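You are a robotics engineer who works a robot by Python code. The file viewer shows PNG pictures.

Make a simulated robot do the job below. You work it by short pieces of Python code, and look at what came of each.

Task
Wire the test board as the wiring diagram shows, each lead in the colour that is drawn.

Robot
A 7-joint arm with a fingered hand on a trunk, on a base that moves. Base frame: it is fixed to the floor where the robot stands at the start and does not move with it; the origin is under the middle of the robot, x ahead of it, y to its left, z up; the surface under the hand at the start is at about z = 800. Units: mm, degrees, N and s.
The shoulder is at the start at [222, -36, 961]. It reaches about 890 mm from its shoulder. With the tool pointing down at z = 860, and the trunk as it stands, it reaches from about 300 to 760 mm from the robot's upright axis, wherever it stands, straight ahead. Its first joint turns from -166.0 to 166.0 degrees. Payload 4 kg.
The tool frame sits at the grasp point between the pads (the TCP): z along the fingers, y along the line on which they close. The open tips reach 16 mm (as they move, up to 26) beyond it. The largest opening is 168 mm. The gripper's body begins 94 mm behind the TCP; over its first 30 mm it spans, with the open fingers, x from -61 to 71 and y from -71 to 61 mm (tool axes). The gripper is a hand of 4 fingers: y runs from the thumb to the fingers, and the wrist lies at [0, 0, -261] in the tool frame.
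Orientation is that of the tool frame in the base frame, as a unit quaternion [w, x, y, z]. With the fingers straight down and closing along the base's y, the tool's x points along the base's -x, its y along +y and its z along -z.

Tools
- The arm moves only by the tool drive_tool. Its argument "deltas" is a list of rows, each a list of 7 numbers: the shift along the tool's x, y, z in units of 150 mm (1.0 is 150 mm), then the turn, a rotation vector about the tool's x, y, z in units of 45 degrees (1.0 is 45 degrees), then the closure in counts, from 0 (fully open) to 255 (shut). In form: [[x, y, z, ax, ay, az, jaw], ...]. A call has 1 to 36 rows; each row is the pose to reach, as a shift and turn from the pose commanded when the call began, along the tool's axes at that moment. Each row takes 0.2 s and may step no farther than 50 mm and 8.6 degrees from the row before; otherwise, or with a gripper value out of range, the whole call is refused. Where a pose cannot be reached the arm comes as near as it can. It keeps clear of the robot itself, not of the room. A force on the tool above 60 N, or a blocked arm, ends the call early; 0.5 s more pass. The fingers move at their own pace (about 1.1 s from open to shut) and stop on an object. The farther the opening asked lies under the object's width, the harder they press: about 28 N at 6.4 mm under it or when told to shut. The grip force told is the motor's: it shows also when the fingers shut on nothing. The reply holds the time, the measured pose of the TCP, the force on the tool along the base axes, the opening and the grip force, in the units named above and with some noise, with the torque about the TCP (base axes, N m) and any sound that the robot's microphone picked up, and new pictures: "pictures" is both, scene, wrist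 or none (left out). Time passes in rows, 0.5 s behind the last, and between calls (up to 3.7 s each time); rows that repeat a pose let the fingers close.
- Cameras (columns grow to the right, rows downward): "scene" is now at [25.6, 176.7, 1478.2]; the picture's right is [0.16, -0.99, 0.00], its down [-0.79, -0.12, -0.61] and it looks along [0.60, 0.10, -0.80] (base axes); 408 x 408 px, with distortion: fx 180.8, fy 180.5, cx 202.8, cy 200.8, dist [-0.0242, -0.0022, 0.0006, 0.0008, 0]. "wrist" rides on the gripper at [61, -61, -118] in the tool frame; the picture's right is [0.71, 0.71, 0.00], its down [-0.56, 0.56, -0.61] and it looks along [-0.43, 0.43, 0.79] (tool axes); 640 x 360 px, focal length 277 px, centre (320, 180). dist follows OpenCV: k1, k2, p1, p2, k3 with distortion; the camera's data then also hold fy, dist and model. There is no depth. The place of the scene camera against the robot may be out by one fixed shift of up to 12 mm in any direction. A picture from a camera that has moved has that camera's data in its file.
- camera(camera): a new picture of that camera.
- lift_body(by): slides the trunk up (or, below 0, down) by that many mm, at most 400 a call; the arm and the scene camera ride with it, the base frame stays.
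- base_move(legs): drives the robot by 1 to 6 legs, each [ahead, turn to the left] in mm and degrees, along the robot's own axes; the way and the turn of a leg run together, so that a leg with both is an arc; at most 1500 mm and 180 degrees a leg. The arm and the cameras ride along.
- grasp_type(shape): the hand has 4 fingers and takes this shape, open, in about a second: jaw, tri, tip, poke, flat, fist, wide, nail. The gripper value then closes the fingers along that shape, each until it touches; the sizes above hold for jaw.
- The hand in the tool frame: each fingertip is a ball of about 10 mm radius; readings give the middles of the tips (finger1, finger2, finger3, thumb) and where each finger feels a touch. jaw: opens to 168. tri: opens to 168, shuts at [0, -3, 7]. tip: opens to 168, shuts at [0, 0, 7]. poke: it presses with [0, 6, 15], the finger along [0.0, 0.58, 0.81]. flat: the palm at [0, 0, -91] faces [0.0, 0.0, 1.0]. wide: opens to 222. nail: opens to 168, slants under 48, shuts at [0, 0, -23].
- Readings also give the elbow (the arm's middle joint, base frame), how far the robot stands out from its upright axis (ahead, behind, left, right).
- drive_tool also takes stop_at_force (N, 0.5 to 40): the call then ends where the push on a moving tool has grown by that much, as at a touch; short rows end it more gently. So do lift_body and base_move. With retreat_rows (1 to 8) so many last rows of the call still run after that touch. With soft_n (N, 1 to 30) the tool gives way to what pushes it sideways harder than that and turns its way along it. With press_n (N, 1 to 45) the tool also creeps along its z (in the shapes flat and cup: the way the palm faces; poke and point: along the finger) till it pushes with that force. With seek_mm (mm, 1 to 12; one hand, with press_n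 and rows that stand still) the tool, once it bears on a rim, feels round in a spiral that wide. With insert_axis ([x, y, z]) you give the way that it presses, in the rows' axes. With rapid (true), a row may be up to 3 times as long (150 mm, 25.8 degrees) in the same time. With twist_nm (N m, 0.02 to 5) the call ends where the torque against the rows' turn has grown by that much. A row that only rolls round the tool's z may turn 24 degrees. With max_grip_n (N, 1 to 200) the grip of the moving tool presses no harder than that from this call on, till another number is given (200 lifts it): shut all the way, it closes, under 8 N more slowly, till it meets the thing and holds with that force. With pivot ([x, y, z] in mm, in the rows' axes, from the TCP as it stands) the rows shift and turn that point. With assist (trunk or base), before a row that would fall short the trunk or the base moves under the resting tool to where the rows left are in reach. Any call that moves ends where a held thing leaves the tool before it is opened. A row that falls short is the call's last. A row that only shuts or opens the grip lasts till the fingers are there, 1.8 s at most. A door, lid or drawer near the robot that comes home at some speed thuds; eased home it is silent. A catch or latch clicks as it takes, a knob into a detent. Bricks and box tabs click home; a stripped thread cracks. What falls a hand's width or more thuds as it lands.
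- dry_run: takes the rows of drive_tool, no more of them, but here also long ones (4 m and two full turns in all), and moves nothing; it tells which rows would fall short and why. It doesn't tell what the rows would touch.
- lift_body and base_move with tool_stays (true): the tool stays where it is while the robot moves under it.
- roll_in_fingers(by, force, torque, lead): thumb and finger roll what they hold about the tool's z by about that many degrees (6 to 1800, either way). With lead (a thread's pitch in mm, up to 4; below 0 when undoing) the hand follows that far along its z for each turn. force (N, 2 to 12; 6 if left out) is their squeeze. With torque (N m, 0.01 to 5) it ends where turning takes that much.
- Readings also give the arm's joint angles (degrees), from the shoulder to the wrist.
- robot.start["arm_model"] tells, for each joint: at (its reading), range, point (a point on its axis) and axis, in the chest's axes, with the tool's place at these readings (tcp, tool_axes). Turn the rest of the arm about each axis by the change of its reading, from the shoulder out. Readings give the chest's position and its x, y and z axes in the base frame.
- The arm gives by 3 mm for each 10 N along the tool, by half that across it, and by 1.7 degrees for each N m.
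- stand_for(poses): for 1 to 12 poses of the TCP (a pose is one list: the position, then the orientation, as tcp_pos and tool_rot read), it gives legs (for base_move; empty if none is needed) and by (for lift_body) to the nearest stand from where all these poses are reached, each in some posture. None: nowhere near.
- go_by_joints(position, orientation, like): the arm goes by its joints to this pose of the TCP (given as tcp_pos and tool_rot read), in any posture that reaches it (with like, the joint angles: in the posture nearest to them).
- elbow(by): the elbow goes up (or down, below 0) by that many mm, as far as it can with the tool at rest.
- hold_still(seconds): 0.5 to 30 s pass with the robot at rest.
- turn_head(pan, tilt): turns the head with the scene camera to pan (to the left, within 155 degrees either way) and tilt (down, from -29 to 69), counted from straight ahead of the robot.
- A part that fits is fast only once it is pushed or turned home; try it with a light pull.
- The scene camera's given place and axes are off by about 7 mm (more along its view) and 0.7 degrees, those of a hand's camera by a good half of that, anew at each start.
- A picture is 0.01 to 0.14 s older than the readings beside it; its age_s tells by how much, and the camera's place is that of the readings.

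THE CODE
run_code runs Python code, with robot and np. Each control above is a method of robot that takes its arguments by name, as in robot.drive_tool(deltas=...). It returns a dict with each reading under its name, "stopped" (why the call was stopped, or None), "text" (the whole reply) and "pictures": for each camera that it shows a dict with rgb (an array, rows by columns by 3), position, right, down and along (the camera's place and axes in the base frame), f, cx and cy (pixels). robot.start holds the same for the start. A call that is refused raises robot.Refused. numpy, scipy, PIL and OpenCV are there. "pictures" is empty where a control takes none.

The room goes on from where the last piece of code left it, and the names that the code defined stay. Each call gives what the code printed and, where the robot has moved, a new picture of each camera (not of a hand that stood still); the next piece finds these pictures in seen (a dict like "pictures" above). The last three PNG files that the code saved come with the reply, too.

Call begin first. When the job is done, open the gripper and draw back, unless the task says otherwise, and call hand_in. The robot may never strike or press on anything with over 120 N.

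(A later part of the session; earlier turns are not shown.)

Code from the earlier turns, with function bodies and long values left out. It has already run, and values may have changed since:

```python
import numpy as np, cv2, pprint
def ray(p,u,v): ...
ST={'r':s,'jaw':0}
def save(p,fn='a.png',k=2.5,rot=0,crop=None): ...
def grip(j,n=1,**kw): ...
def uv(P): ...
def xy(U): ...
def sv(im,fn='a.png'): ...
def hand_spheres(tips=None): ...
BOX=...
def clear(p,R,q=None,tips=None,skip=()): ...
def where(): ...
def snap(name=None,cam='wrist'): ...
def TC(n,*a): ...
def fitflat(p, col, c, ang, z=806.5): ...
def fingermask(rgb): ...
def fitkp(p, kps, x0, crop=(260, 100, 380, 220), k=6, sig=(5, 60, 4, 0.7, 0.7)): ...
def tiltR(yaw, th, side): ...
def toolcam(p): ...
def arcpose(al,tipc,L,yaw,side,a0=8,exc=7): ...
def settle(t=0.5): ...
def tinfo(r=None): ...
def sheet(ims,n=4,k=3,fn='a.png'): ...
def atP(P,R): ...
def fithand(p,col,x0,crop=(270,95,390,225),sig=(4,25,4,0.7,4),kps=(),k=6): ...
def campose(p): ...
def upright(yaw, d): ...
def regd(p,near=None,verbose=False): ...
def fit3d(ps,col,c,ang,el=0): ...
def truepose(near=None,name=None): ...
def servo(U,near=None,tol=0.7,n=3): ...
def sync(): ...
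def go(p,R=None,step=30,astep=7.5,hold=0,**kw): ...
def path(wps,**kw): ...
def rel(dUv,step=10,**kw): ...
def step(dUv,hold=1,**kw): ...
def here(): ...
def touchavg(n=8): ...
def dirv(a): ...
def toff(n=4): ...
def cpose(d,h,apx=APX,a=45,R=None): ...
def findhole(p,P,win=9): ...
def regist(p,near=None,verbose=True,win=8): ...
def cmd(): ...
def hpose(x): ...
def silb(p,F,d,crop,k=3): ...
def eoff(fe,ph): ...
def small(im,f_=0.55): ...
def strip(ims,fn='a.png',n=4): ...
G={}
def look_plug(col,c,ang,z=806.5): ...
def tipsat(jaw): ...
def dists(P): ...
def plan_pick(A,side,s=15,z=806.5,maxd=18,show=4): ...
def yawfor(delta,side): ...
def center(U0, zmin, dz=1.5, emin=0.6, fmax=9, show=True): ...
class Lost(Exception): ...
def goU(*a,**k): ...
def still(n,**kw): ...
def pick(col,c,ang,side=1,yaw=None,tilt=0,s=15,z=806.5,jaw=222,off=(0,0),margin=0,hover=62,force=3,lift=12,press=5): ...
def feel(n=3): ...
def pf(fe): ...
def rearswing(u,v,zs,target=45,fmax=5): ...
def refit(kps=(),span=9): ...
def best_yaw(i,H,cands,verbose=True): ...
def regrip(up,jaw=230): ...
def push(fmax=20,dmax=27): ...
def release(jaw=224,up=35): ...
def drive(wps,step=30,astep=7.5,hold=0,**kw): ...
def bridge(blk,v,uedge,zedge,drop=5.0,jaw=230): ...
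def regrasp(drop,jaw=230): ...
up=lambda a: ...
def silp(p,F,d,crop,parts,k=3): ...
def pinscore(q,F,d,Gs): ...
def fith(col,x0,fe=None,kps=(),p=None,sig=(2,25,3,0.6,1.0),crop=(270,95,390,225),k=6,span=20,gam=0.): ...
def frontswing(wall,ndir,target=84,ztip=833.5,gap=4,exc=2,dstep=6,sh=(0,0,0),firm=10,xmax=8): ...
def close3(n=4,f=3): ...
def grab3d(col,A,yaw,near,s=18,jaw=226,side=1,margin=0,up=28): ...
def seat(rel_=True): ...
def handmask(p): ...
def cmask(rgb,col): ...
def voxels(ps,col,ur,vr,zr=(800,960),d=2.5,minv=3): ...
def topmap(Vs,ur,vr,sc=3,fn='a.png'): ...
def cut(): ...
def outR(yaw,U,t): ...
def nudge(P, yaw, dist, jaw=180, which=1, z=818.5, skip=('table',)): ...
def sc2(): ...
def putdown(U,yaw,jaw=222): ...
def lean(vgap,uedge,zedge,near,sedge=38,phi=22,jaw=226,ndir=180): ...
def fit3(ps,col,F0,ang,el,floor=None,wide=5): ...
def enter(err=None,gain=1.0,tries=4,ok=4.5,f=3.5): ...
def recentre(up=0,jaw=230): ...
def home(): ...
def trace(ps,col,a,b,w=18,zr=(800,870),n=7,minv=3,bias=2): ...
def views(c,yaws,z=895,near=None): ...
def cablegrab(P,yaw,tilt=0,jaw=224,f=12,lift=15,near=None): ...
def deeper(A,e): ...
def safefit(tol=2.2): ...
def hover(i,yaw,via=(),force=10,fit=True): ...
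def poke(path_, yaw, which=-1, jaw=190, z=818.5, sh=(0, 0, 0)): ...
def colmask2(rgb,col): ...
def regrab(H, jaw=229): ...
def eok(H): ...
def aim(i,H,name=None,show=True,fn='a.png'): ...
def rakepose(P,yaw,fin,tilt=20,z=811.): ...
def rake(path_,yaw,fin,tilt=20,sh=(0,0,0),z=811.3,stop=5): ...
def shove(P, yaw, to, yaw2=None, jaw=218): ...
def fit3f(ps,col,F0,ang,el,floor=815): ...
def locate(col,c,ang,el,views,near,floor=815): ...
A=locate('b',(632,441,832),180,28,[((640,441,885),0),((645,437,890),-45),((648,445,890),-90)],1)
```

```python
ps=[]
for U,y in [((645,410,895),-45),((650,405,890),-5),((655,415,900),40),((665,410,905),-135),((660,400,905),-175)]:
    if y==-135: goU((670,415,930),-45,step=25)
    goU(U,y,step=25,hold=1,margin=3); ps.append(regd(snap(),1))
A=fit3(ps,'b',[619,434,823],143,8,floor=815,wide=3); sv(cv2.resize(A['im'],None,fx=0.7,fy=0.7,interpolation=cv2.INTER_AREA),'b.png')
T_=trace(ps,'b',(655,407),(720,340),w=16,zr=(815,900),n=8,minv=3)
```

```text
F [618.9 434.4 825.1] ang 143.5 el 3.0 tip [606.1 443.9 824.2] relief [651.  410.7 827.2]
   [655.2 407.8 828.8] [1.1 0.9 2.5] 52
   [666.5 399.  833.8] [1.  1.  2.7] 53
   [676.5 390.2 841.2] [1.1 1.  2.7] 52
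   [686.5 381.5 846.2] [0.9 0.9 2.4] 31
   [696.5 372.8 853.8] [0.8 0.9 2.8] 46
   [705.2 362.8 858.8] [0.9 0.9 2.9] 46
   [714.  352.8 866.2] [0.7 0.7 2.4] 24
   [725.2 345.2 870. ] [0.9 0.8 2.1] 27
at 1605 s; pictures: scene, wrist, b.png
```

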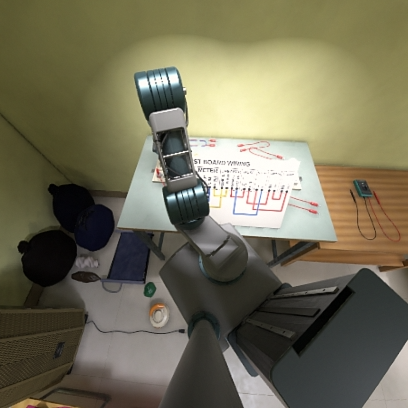

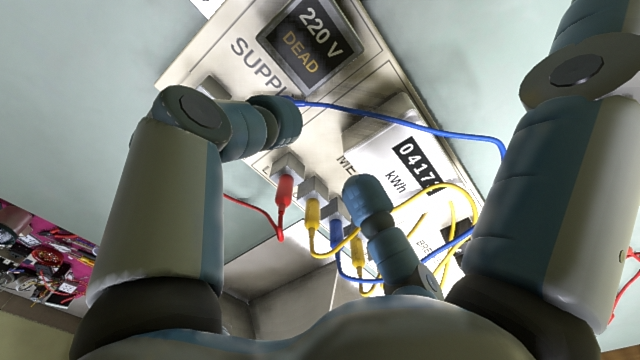

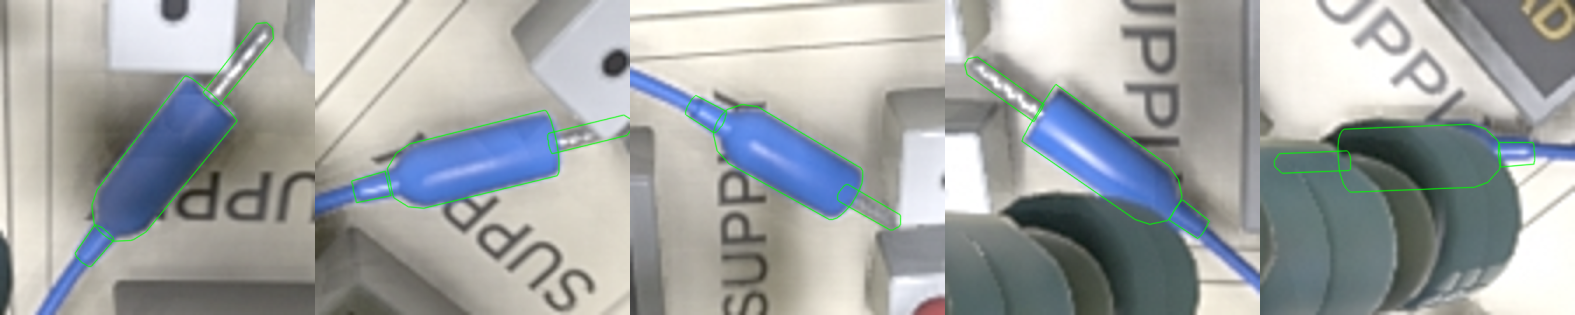

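```python
goU([690,380,930],-110,step=25); goU([712,355,925],-43,step=25); cablegrab((713,353.5,863.5),-43,lift=8,jaw=222,f=8,near=1)
rel([0,0,30],step=6,hold=2); p1=regd(snap(),1)
rel([10,42,0],step=6,hold=3); p2=regd(snap(),1); sv(np.vstack([p1['rgb'],p2['rgb']]),'b.png'); where()
```

```text
clear [(3.5, 'meter', 'f3'), (16.6, 'plugs', 'f0')] [(2.5, 'meter', 'f3'), (20.2, 'supply', 'f0')]
  gap 0.0 gf 8.3 tips [-0.3, 11.2, 9.2] [0.9, -7.0, 9.1] idle [97.9, 0.4, 4.6] touch None meanF None
t 1622.0 U [724.8 395.1 908.9] yaw -42.9 zaxis [ -0.1  -0.1 -57.3] F [-0.2 -0.1 -0.1] gap 0.0 gf 7.9 J [13.5, 1.3, 34.5, 89.9, 0.0, 55.7, -22.8] trunk 0.0 [(44.4, 'meter', 'f3'), (46.0, 'plugs', 'f0')]
at 1622 s; pictures: scene, wrist, a.png, b.png
```

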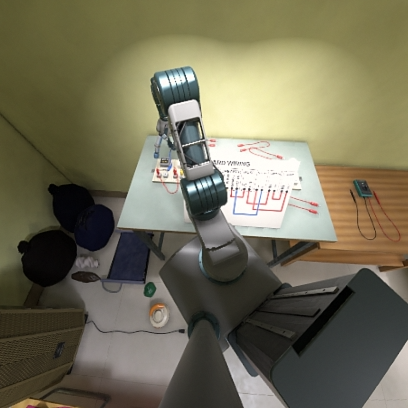

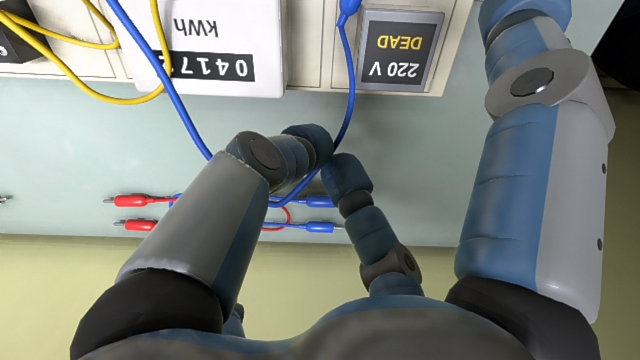

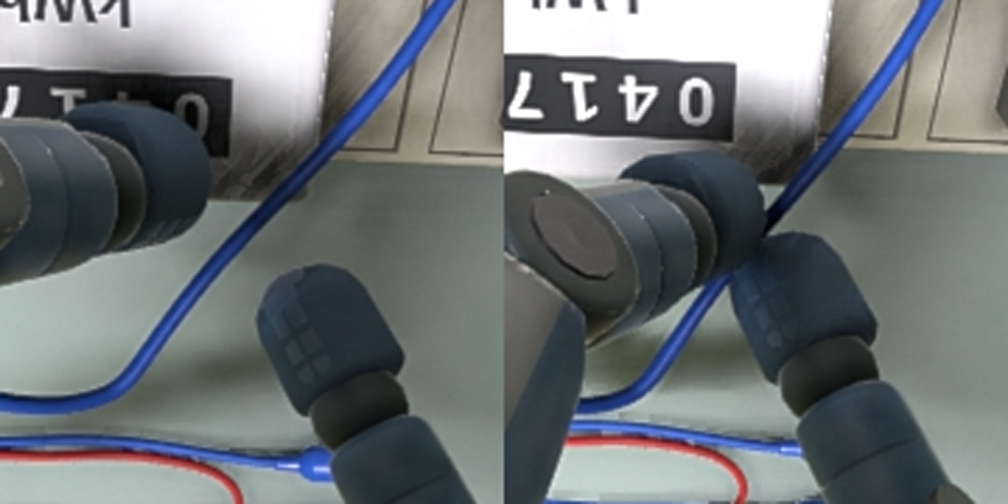

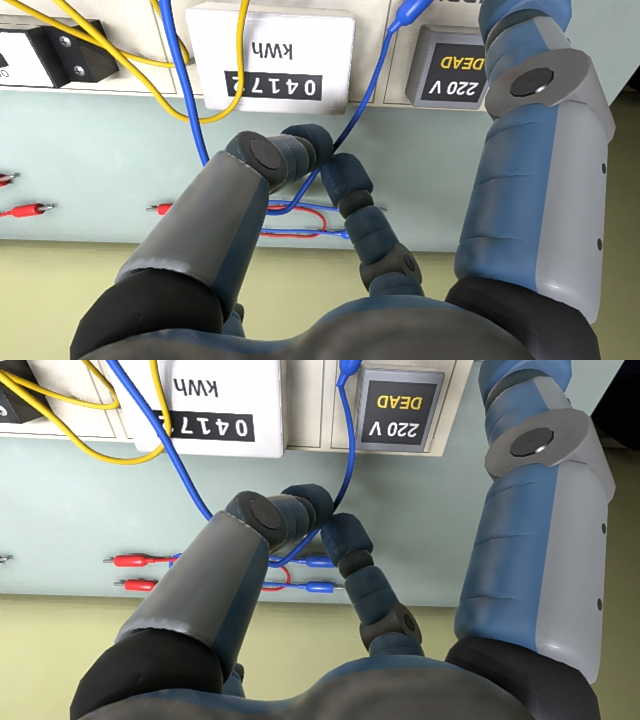

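```python
rel([-6,0,28],step=5,hold=3); p1=regd(snap(),1)
rel([-8,22,0],step=5,hold=4); p2=regd(snap(),1); sv(np.vstack([p1['rgb'],p2['rgb']]),'a.png'); where()
sv(cv2.resize(snap(cam='scene')['rgb'][120:190,140:210],None,fx=10,fy=10,interpolation=cv2.INTER_CUBIC),'b.png')
```

```text
t 1625.8 U [709.4 416.4 935.1] yaw -42.9 zaxis [ -0.1  -0.1 -57.3] F [ 0.1 -1.  -0.7] gap 0.0 gf 8.0 J [11.5, 0.6, 31.2, 89.4, -0.1, 59.5, -20.1] trunk 0.0 [(55.0, 'plugs', 'f0'), (66.8, 'card', 'shoulder')]
at 1626 s; pictures: scene, wrist, a.png, b.png
```

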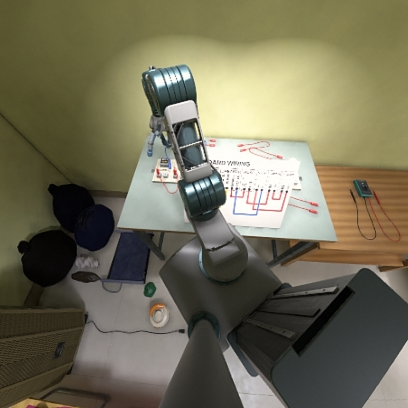

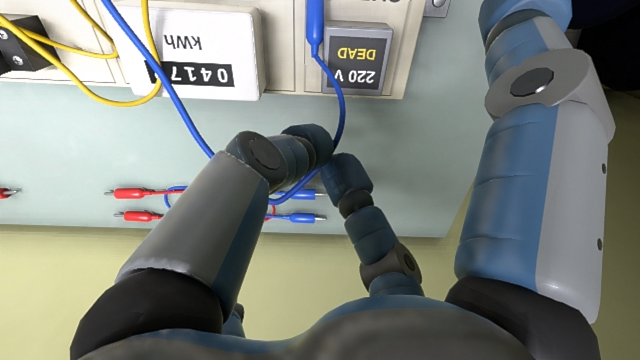

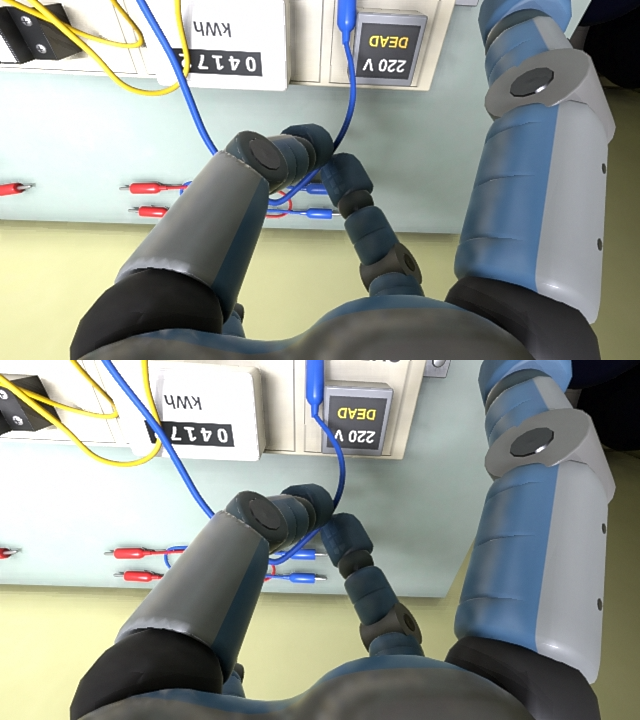

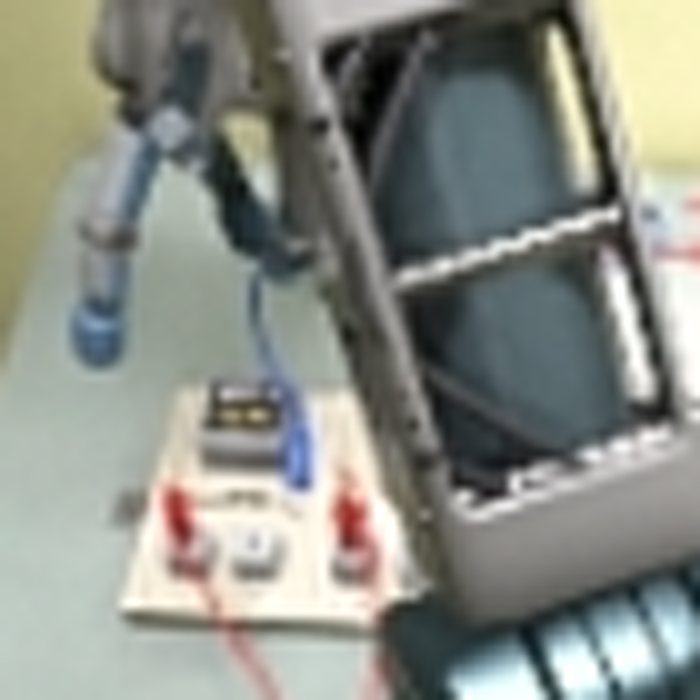

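```python
def hang(p,px,L,P0):
    o,d=ray(p,*px); ts=np.linspace(60,330,500); Q=uv(o+ts[:,None]*d); D=np.linalg.norm(Q-P0,axis=1); k=np.where((D[:-1]<L)&(D[1:]>=L))[0]; return Q[k[-1]] if len(k) else None
P0=here()[0]-[0,0,9]
for L in (80,85,90): print(L,hang(p2,(315,57),L,P0))
rel([0,0,10],step=5); rel([0,24,0],step=4,hold=5); p3=regd(snap(),1); save(p3,'a.png',k=1.6)
sv(cv2.resize(snap(cam='scene')['rgb'][120:190,140:210],None,fx=10,fy=10,interpolation=cv2.INTER_CUBIC),'b.png')
```

```text
80 [676.3 410.5 855. ]
85 [677.9 410.5 848.7]
90 [679.4 410.4 842.9]
at 1629 s; pictures: scene, wrist, a.png, b.png
```

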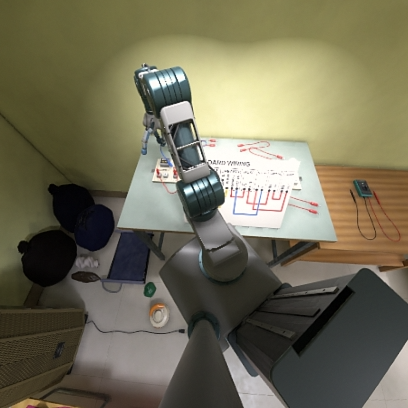

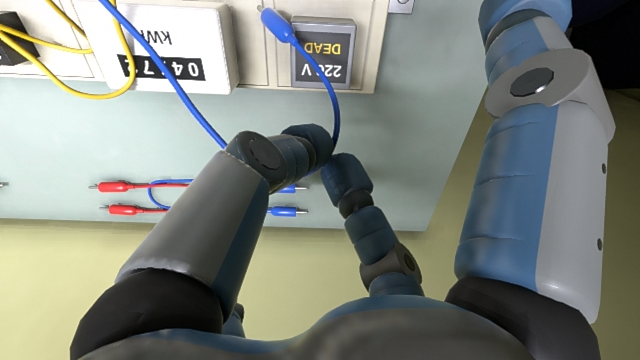

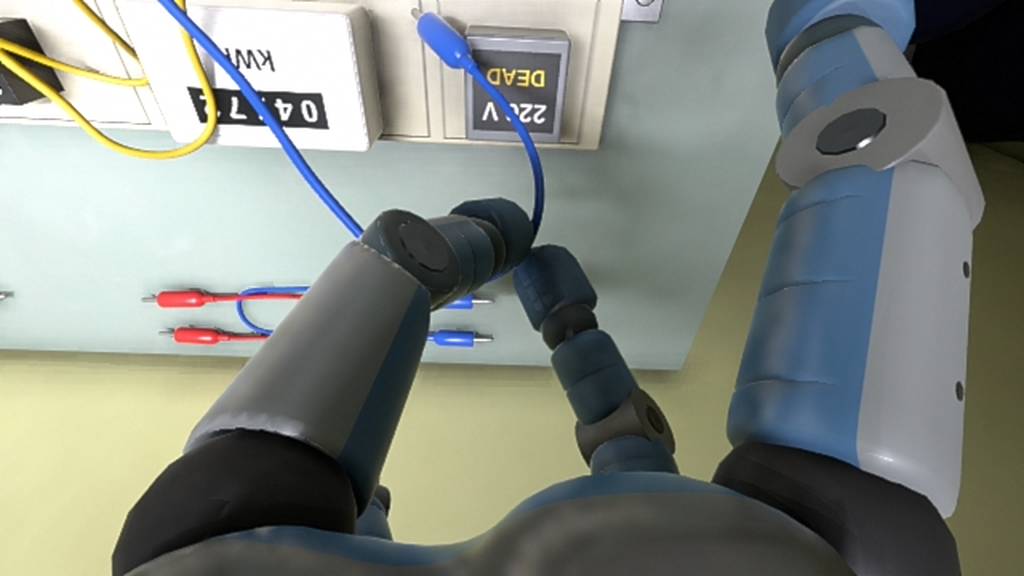

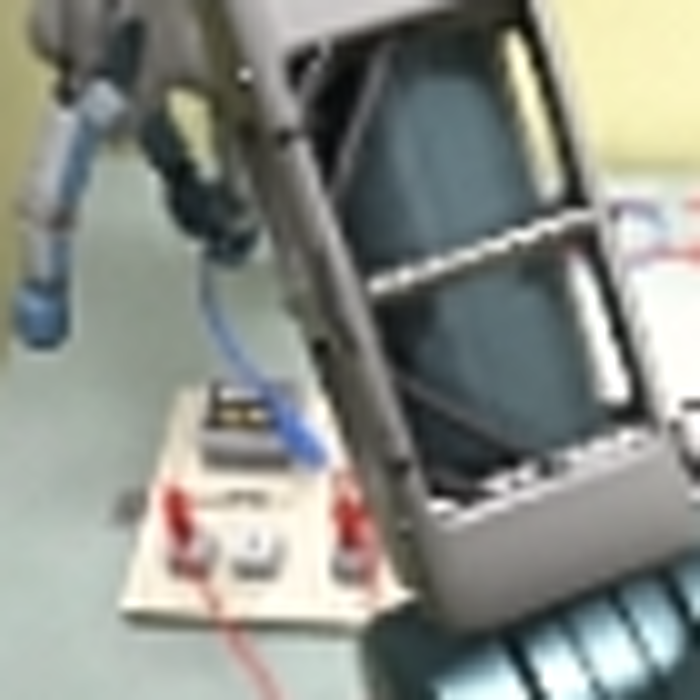

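```python
goU([700,432,992],-43,step=6,hold=3); goU([660,432,992],-35,step=6,astep=2,hold=8); print(ST['r']['mean force']); p3=regd(snap(),1); save(p3,'a.png',k=1.6)
sv(cv2.resize(snap(cam='scene')['rgb'][120:190,140:210],None,fx=10,fy=10,interpolation=cv2.INTER_CUBIC),'b.png')
```

```text
[-0.15, 0.13, -0.05]
at 1635 s; pictures: scene, wrist, a.png, b.png
```

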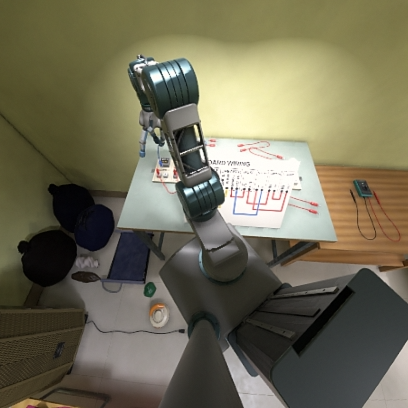

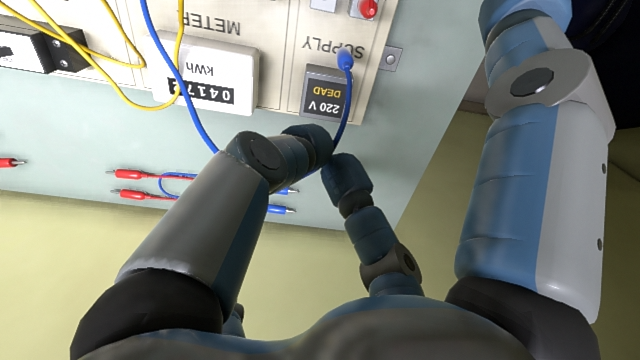

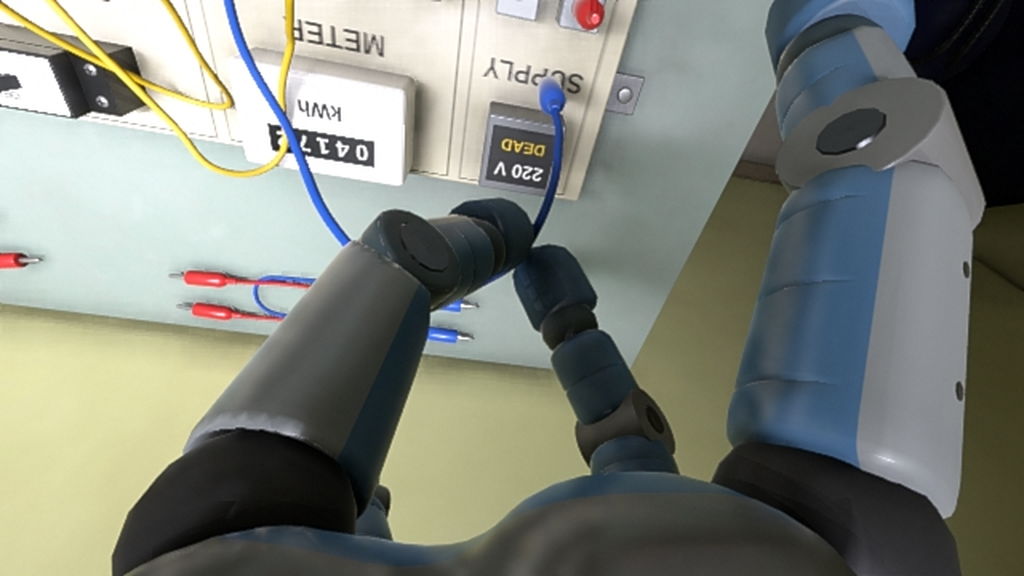

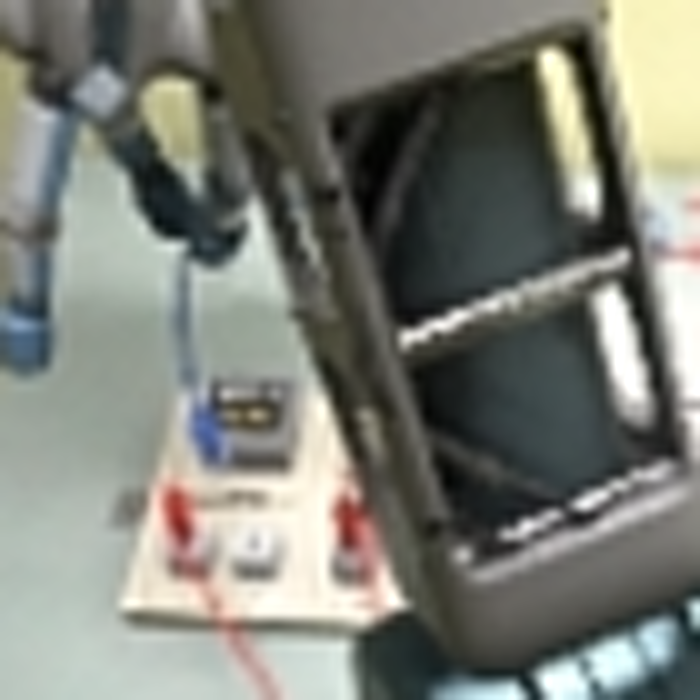

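```python
P0=here()[0]-[0,0,9]; rl=hang(p3,(348,73),87,P0); print('relief',rl,'pinch',P0)
A=fit3([p3],'b',rl+[0,0,-40],180,85,wide=3); off=A['F']+16*A['d']-here()[0]; print(off)
```

```text
relief [637.2 448.9 901.2] pinch [660.  432.  983.2]
  F [639.7 449.7 852.3] ang 203.2 el 91.7 tip [640.1 449.9 836.3] relief [638.6 449.2 892.3]
[ -19.9   17.9 -155.9]
at 1635 s; pictures: b.png
```

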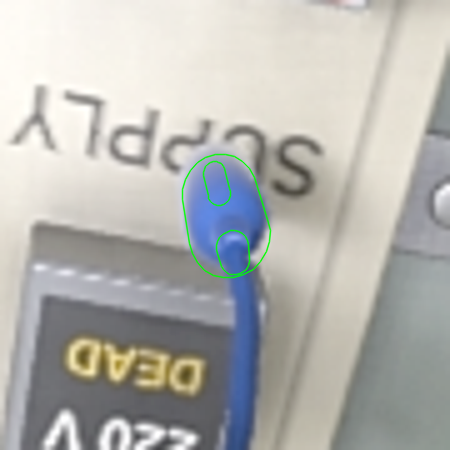

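```python
goU([646,458,992],-35,step=4,hold=8); goU([646,458,966],-35,step=3,hold=2); ims=[snap()['rgb']]
for U in [(660,450,960),(675,440,950),(700,422,925)]: goU(U,-35,step=4,margin=3)
ims.append(snap()['rgb'])
for U in [(718,409,897),(725,404,878)]: goU(U,-35,step=4,margin=3)
grip(222,n=3); rel([0,0,30],step=8); grip(195,max_grip_n=200)
A=locate('b',(645,462,835),145,35,[((660,455,895),-40),((660,460,890),0),((665,462,895),-90)],1); sv(np.vstack(ims+[A['ps'][0]['rgb']]),'a.png')
```

```text
F [633.5 433.1 820. ] ang 285.9 el 21.1 tip [637.6 418.8 814.3] relief [623.3 469.  834.4]
at 1659 s; pictures: scene, wrist, b.png, a.png
```

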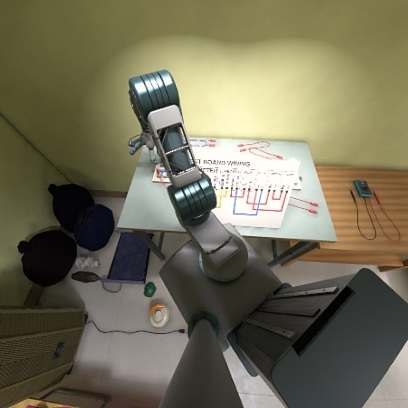

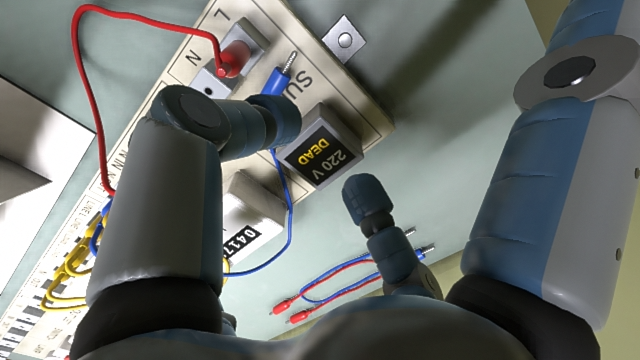

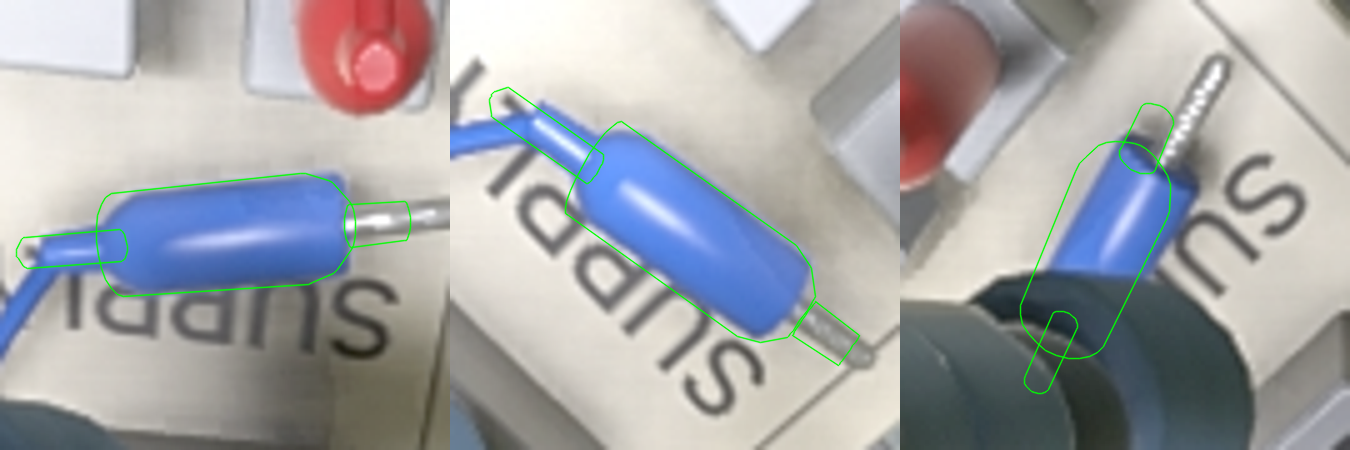

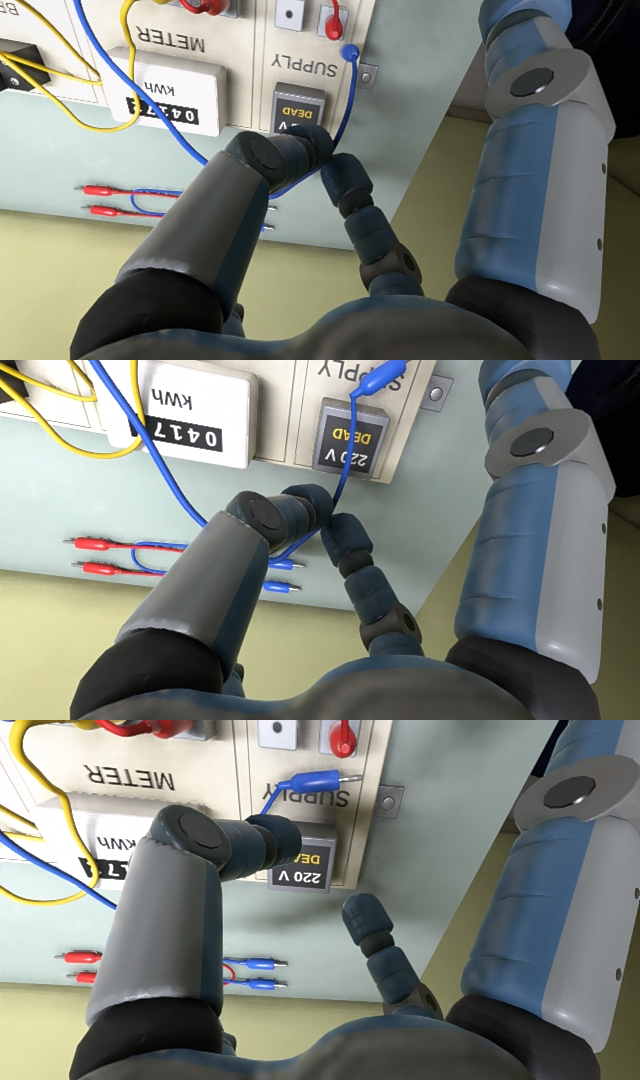

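```python
ps=[]
for U,y in [((690,385,925),-135),((690,380,925),-90),((685,375,925),-45),((680,380,925),0),((680,390,925),45)]:
    goU(U,y,step=25,hold=1,margin=3); ps.append(regd(snap(),1))
T_=trace(ps,'b',(645,415),(725,335),w=18,zr=(815,900),n=10,minv=4)
```

```text
[647.  417.  823.1] [0.9 0.9 3.2] 56
   [658.2 410.8 822.5] [1.  0.9 3.1] 57
   [669.5 403.2 823.8] [1.2 0.9 3.5] 85
   [679.5 397.  822.5] [1.1 1.  3.3] 79
   [690.8 389.5 823.8] [1.1 0.9 3.4] 59
   [700.8 382.  825. ] [0.9 0.9 3.9] 61
   [728.2 355.8 833.8] [0.8 0.8 4.4] 43
   [733.2 343.2 845. ] [3.  3.1 8.2] 191
at 1668 s; pictures: scene, wrist
```

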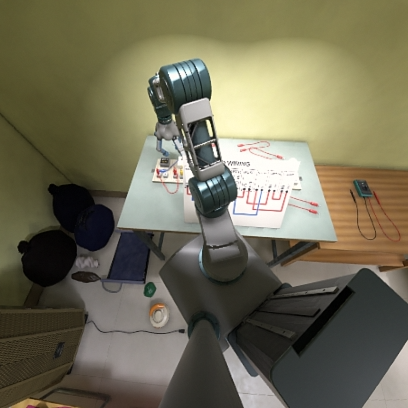

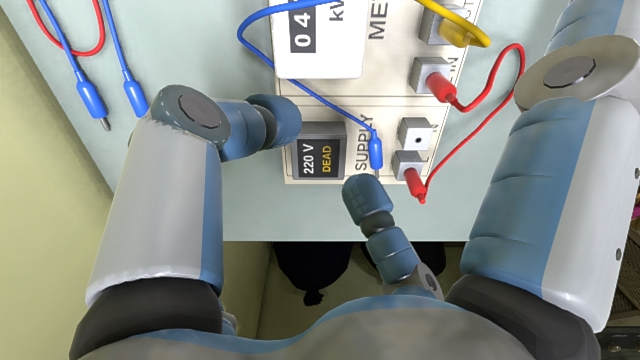

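```python
import inspect
print(BOX)
save(snap(),'a.png',2); save(snap(cam='scene'),'b.png',2.5)
where()
```

```text
{'board': ((572, -246, 700), (723, 492, 815)), 'supply': ((661, 418, 700), (708.5, 464, 842)), 'meter': ((653, 274, 700), (712, 370, 850)), 'breaker': ((663, 139, 700), (698, 210, 841)), 'fuse': ((665, 25, 700), (692, 82, 838)), 'outlet': ((653, -53, 700), (702, -3, 844)), 'switch': ((652, -129, 700), (702, -95, 847)), 'lamp': ((650, -226, 700), (704, -170, 900)), 'foot': ((360, -120, 700), (553, 312, 804)), 'table': ((318, -347, 700), (912, 595, 800)), 'wall': ((918, -2000, 0), (1200, 2000, 3000)), 'brktop': ((663, 156, 700), (698, 198, 868))}
t 1667.8 U [679.2 390.1 924.9] yaw 44.9 zaxis [ -0.1  -0.4 -57.3] F [0.3 0.6 0.8] gap 38.6 gf 0.0 J [23.2, -14.7, 25.4, 101.1, 0.4, 53.7, -104.6] trunk 0.0 [(46.1, 'plugs', 'f0'), (55.7, 'card', 'shoulder')]
at 1668 s; pictures: a.png, b.png
```

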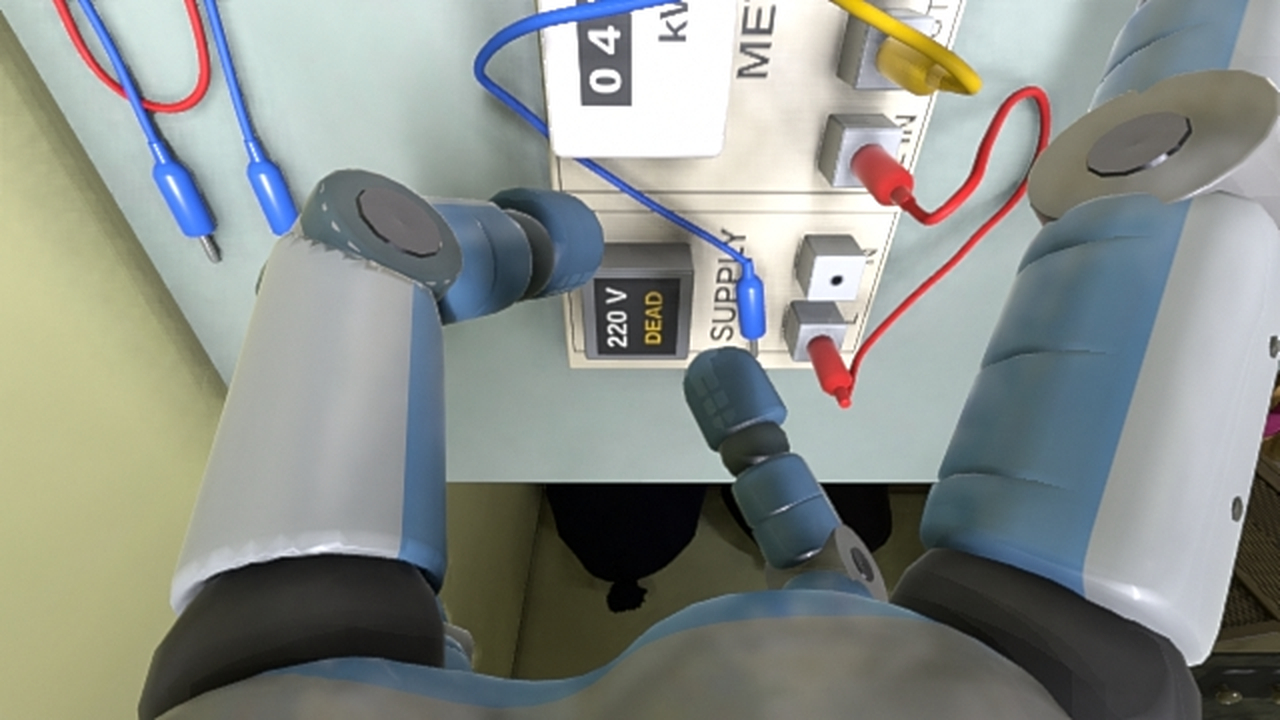

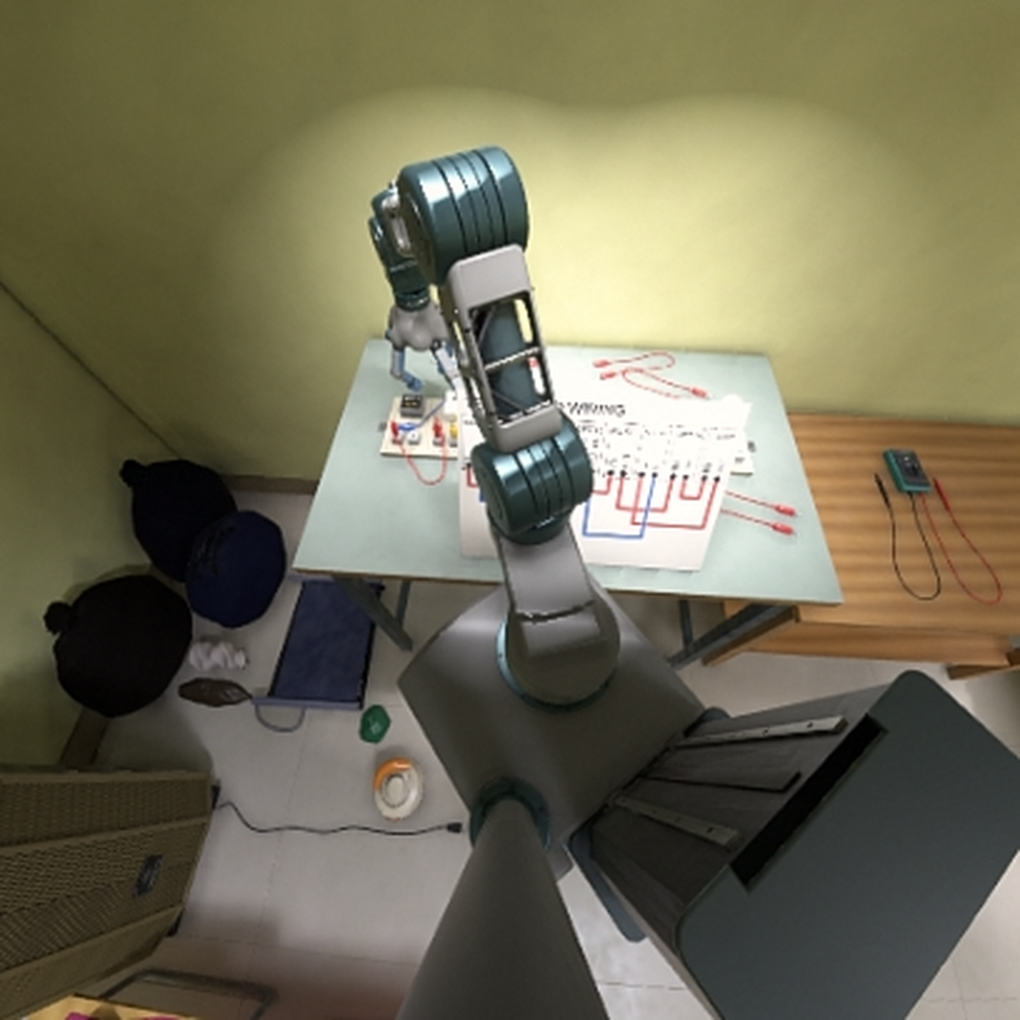

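```python
grip(165,max_grip_n=200)
ps=[]
for U,y in [([735,375,930],45),([745,370,925],0),([745,365,925],-45),([740,365,925],-90),([735,360,930],-135)]:
    goU(U,y,step=25,hold=1,margin=4); ps.append(regd(snap(),2)); print('off' in ps[-1], ps[-1].get('off'))
V=voxels(ps,'b',(590,800),(280,470),zr=(805,960),d=2.0,minv=3); print(len(V))
topmap([(V,(0,0,255))],(560,820),(260,500),sc=3.5,fn='a.png')
sv(np.vstack([np.hstack([ps[0]['rgb'],ps[1]['rgb']]),np.hstack([ps[2]['rgb'],ps[3]['rgb']]),np.hstack([ps[4]['rgb'],ps[4]['rgb']*0])]),'b.png')
```

```text
True [-0.4  1.   0. ]
False None
False None
False None
False None
1080
at 1676 s; pictures: scene, wrist, a.png, b.png
```

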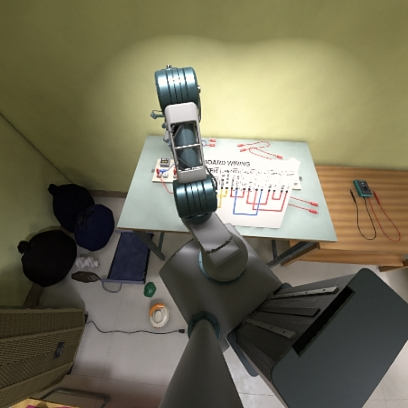

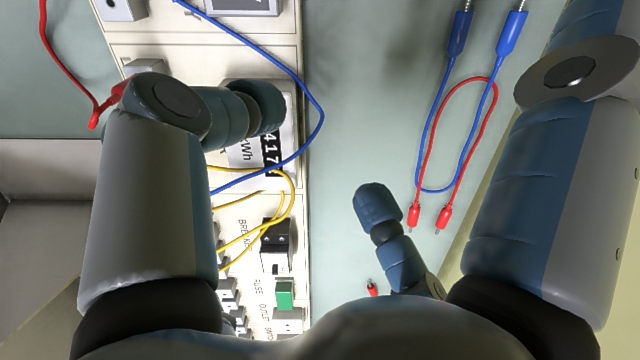

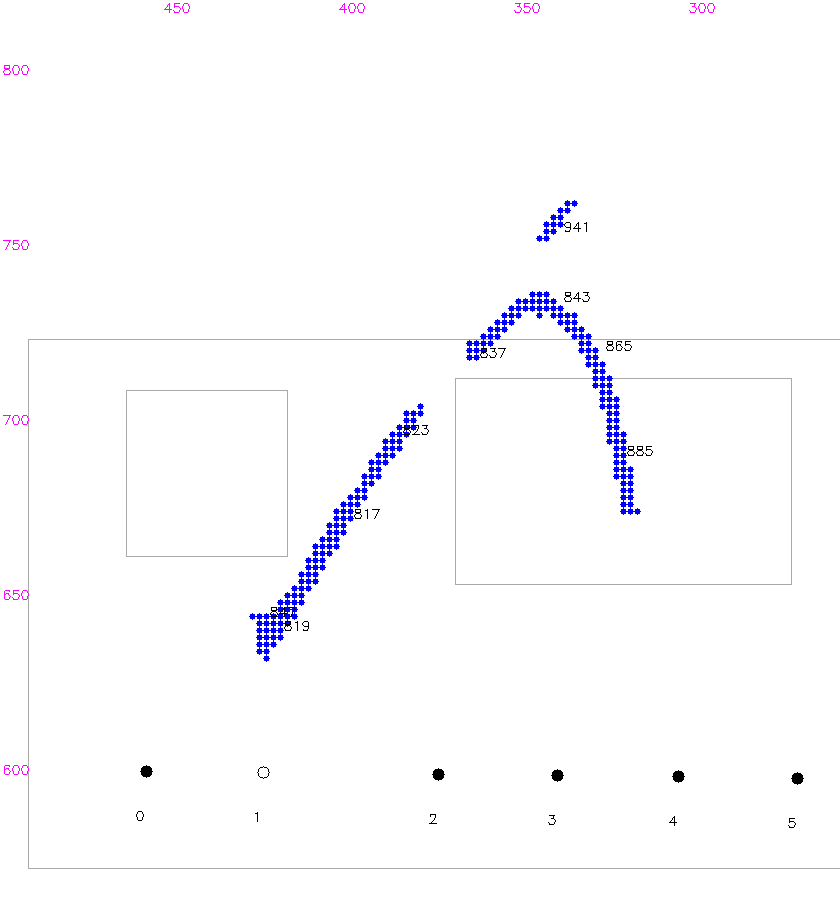

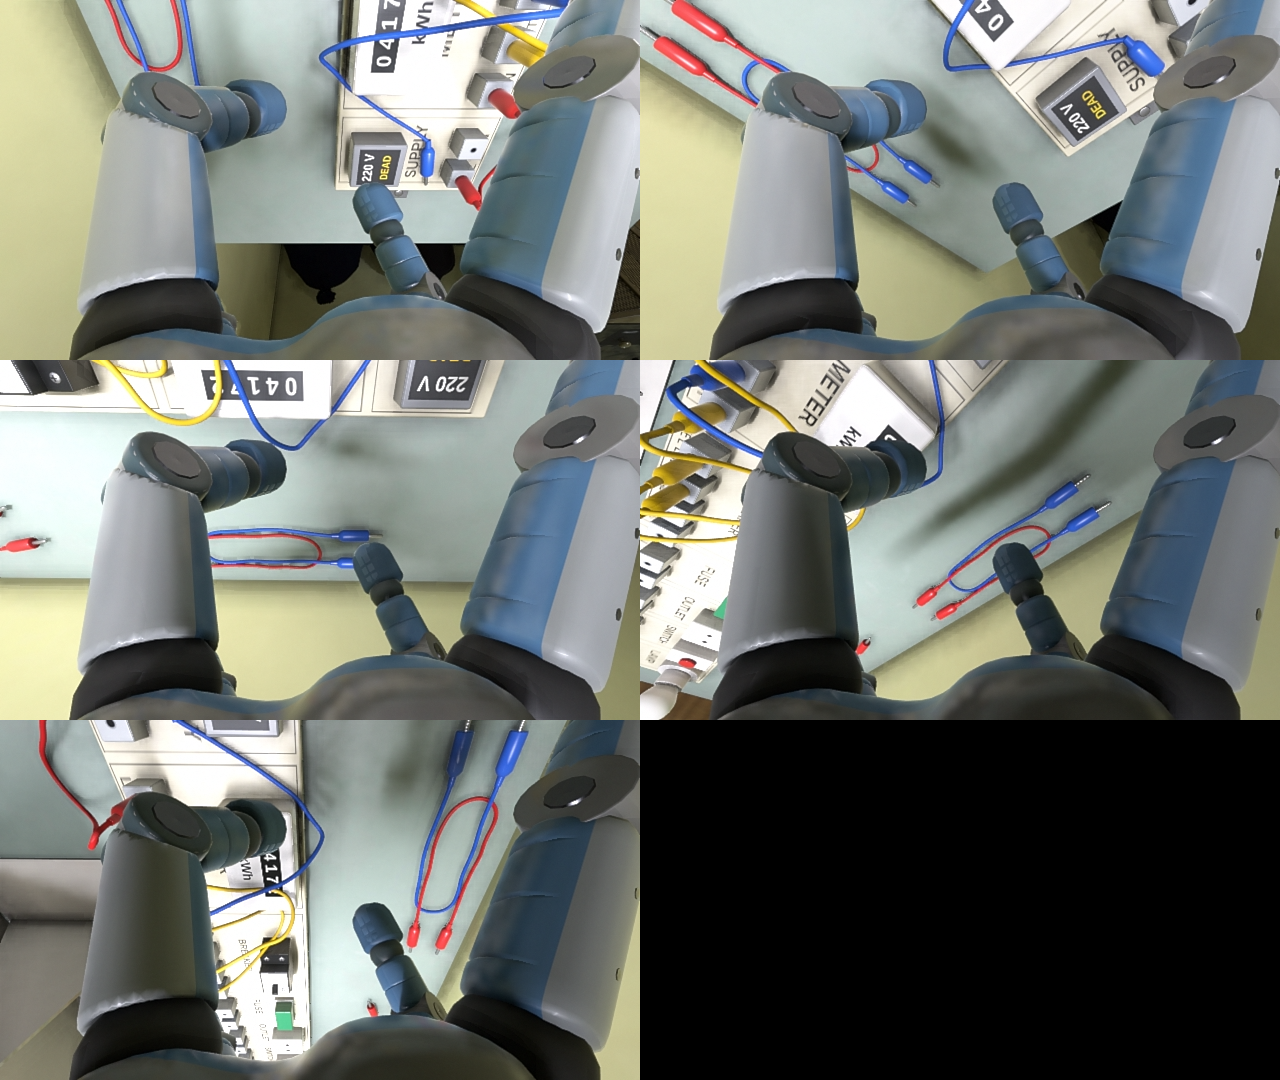

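```python
V=voxels(ps,'b',(700,750),(315,375),zr=(815,890),d=1.25,minv=3)
for z in range(826,880,4):
    m=V[abs(V[:,2]-z)<0.8]
    if len(m): print(z,np.median(m,0).round(1),m.std(0).round(1),len(m))
CB=np.array([np.median(V[abs(V[:,2]-z)<0.8],0) for z in range(828,878,2) if (abs(V[:,2]-z)<0.8).any()])-[0,0,2]
def cabclear(U,R,jaw,C):
    S=hand_spheres(tipsat(jaw)); return min((round(float(np.min(np.linalg.norm(C-(U+uv(R@c)),axis=1))-r-2.3),1),n) for c,r,n in S)
P=np.array([734.,345,842])
for yaw in (-20,-10,0,10,20):
  for tilt in (-15,-20):
    R=tiltR(yaw,tilt,1); U=P-uv(R@np.array([0,0,7.]))
    print(yaw,tilt,clear(xy(U),R,tips=tipsat(220))[:2],min(cabclear(U+[0,0,h],R,220,CB) for h in range(0,45,3)),(U+uv(R@np.array([124,0,-13.]))).round(),(U+uv(R@np.array([-124,0,-13.]))).round())
```

```text
826 [722.5 362.5 826.2] [3.5 3.6 0. ] 36
830 [725.  359.4 830. ] [5.5 5.6 0. ] 60
834 [727.5 356.2 833.8] [5.7 5.8 0. ] 64
838 [731.2 351.2 837.5] [4.9 5.7 0.6] 91
842 [732.5 346.9 841.2] [2.6 4.8 0.6] 56
846 [732.5 342.5 846.2] [1.5 3.2 0. ] 21
850 [731.2 340.6 850. ] [1.7 3.1 0. ] 24
854 [728.8 338.1 853.8] [2.2 3.6 0. ] 26
858 [725.  335.  858.8] [3.1 2.3 0.6] 56
862 [723.8 333.8 861.2] [3.5 3.  0.6] 69
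866 [720.  332.5 866.2] [3.4 3.  0. ] 35
870 [716.2 331.2 870. ] [4.4 2.4 0. ] 38
874 [711.2 328.8 873.8] [4.9 2.4 0. ] 35
878 [705.6 326.2 877.5] [3.8 1.7 0.6] 66
-20 -15 [(4.7, 'meter', 'f3'), (17.3, 'board', 'f3')] (-3.9, 'f3') [626. 384. 893.] [851. 302. 829.]
-20 -20 [(4.9, 'meter', 'f3'), (8.4, 'table', 'f2')] (-3.9, 'f3') [631. 383. 903.] [850. 303. 818.]
-10 -15 [(8.4, 'meter', 'f3'), (14.7, 'plugs', 'f0')] (-1.0, 'f3') [621. 365. 893.] [857. 323. 829.]
-10 -20 [(8.4, 'meter', 'f3'), (8.4, 'table', 'f2')] (-1.0, 'f3') [626. 364. 903.] [855. 324. 818.]
0 -15 [(12.0, 'meter', 'f3'), (12.1, 'plugs', 'f0')] (1.4, 'f3') [619. 345. 893.] [859. 345. 829.]
0 -20 [(8.4, 'table', 'f2'), (12.0, 'meter', 'f3')] (1.4, 'f3') [624. 345. 903.] [857. 345. 818.]
10 -15 [(8.4, 'meter', 'f1'), (17.5, 'plugs', 'f0')] (1.8, 'f1') [621. 325. 893.] [857. 367. 829.]
10 -20 [(8.4, 'meter', 'f1'), (8.4, 'table', 'f2')] (1.8, 'f1') [626. 326. 903.] [855. 366. 818.]
20 -15 [(4.9, 'meter', 'f1'), (17.3, 'board', 'f1')] (0.9, 'f1') [626. 306. 893.] [851. 388. 829.]
20 -20 [(4.9, 'meter', 'f1'), (8.4, 'table', 'f2')] (0.9, 'f1') [631. 307. 903.] [850. 387. 818.]
at 1676 s; pictures: none, as the robot has not moved
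```

```python
cablegrab([733,346,841],-3,tilt=-18,jaw=220,f=12,lift=12,near=None)
where()
```

```text
clear [(9.9, 'meter', 'f3'), (11.7, 'table', 'f2')] [(2.9, 'table', 'f2'), (10.2, 'meter', 'f3')]
  gap 0.1 gf 12.1 tips [0.7, 9.0, 8.6] [-0.4, -7.4, 7.6] idle [97.6, -0.3, 5.1] touch None meanF None
t 1688.6 U [734.8 345.3 859.8] yaw -3.3 zaxis [-17.6   0.9 -54.5] F [ 0.2 -0.8  0. ] gap 0.1 gf 12.1 J [32.0, -9.7, 57.9, 61.7, -25.1, 76.0, -46.4] trunk 0.0 [(10.1, 'meter', 'f1'), (15.7, 'table', 'f2')]
at 1689 s; pictures: scene, wrist, a.png
```

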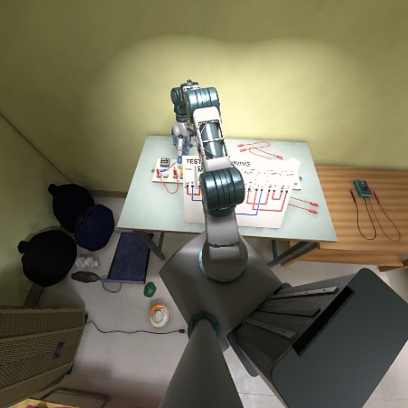

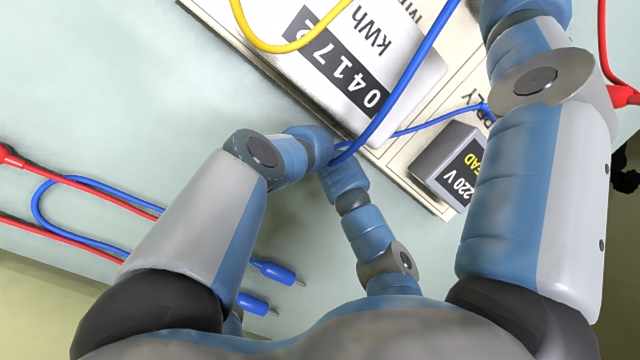

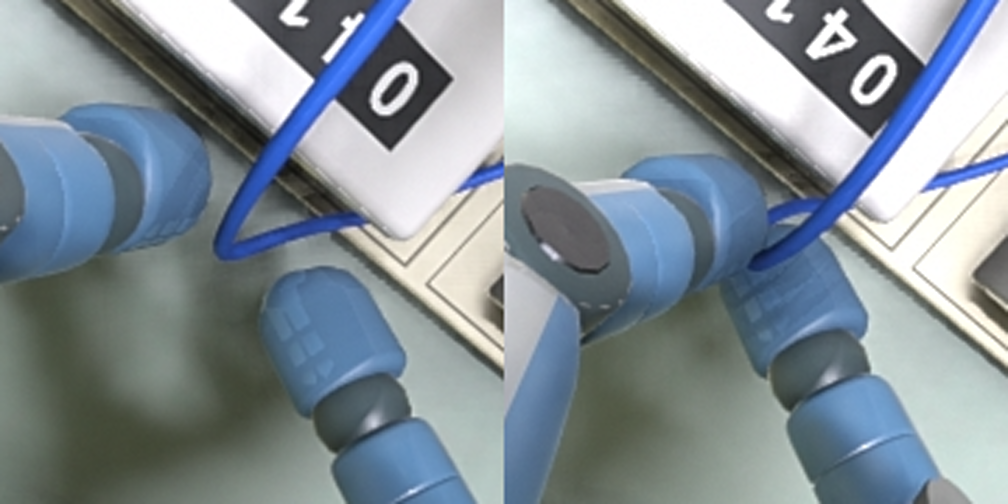

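```python
ims=[]
for U,t in [([742,352,885],-12),([757,352,895],-8),([772,348,895],-5)]:
    r=goU(U,tiltR(-3,t,1),step=6,hold=2,margin=2); print(U,uv(r['mean force'])); ims.append(snap()['rgb'])
    if np.linalg.norm(r['mean force'])>1.5: break
tinfo(); sv(np.vstack(ims),'a.png')
```

```text
[742, 352, 885] [-0.  -0.  -0.2]
[757, 352, 895] [-0.8 -0.2 -0.2]
[772, 348, 895] [-4.4 -1.  -0.3]
  gap 0.1 gf 11.9 tips [0.7, 9.0, 8.6] [-0.4, -7.4, 7.6] idle [97.6, -0.3, 5.1] touch None meanF [-4.42, -1.03, -0.3]
at 1693 s; pictures: scene, wrist, a.png
```

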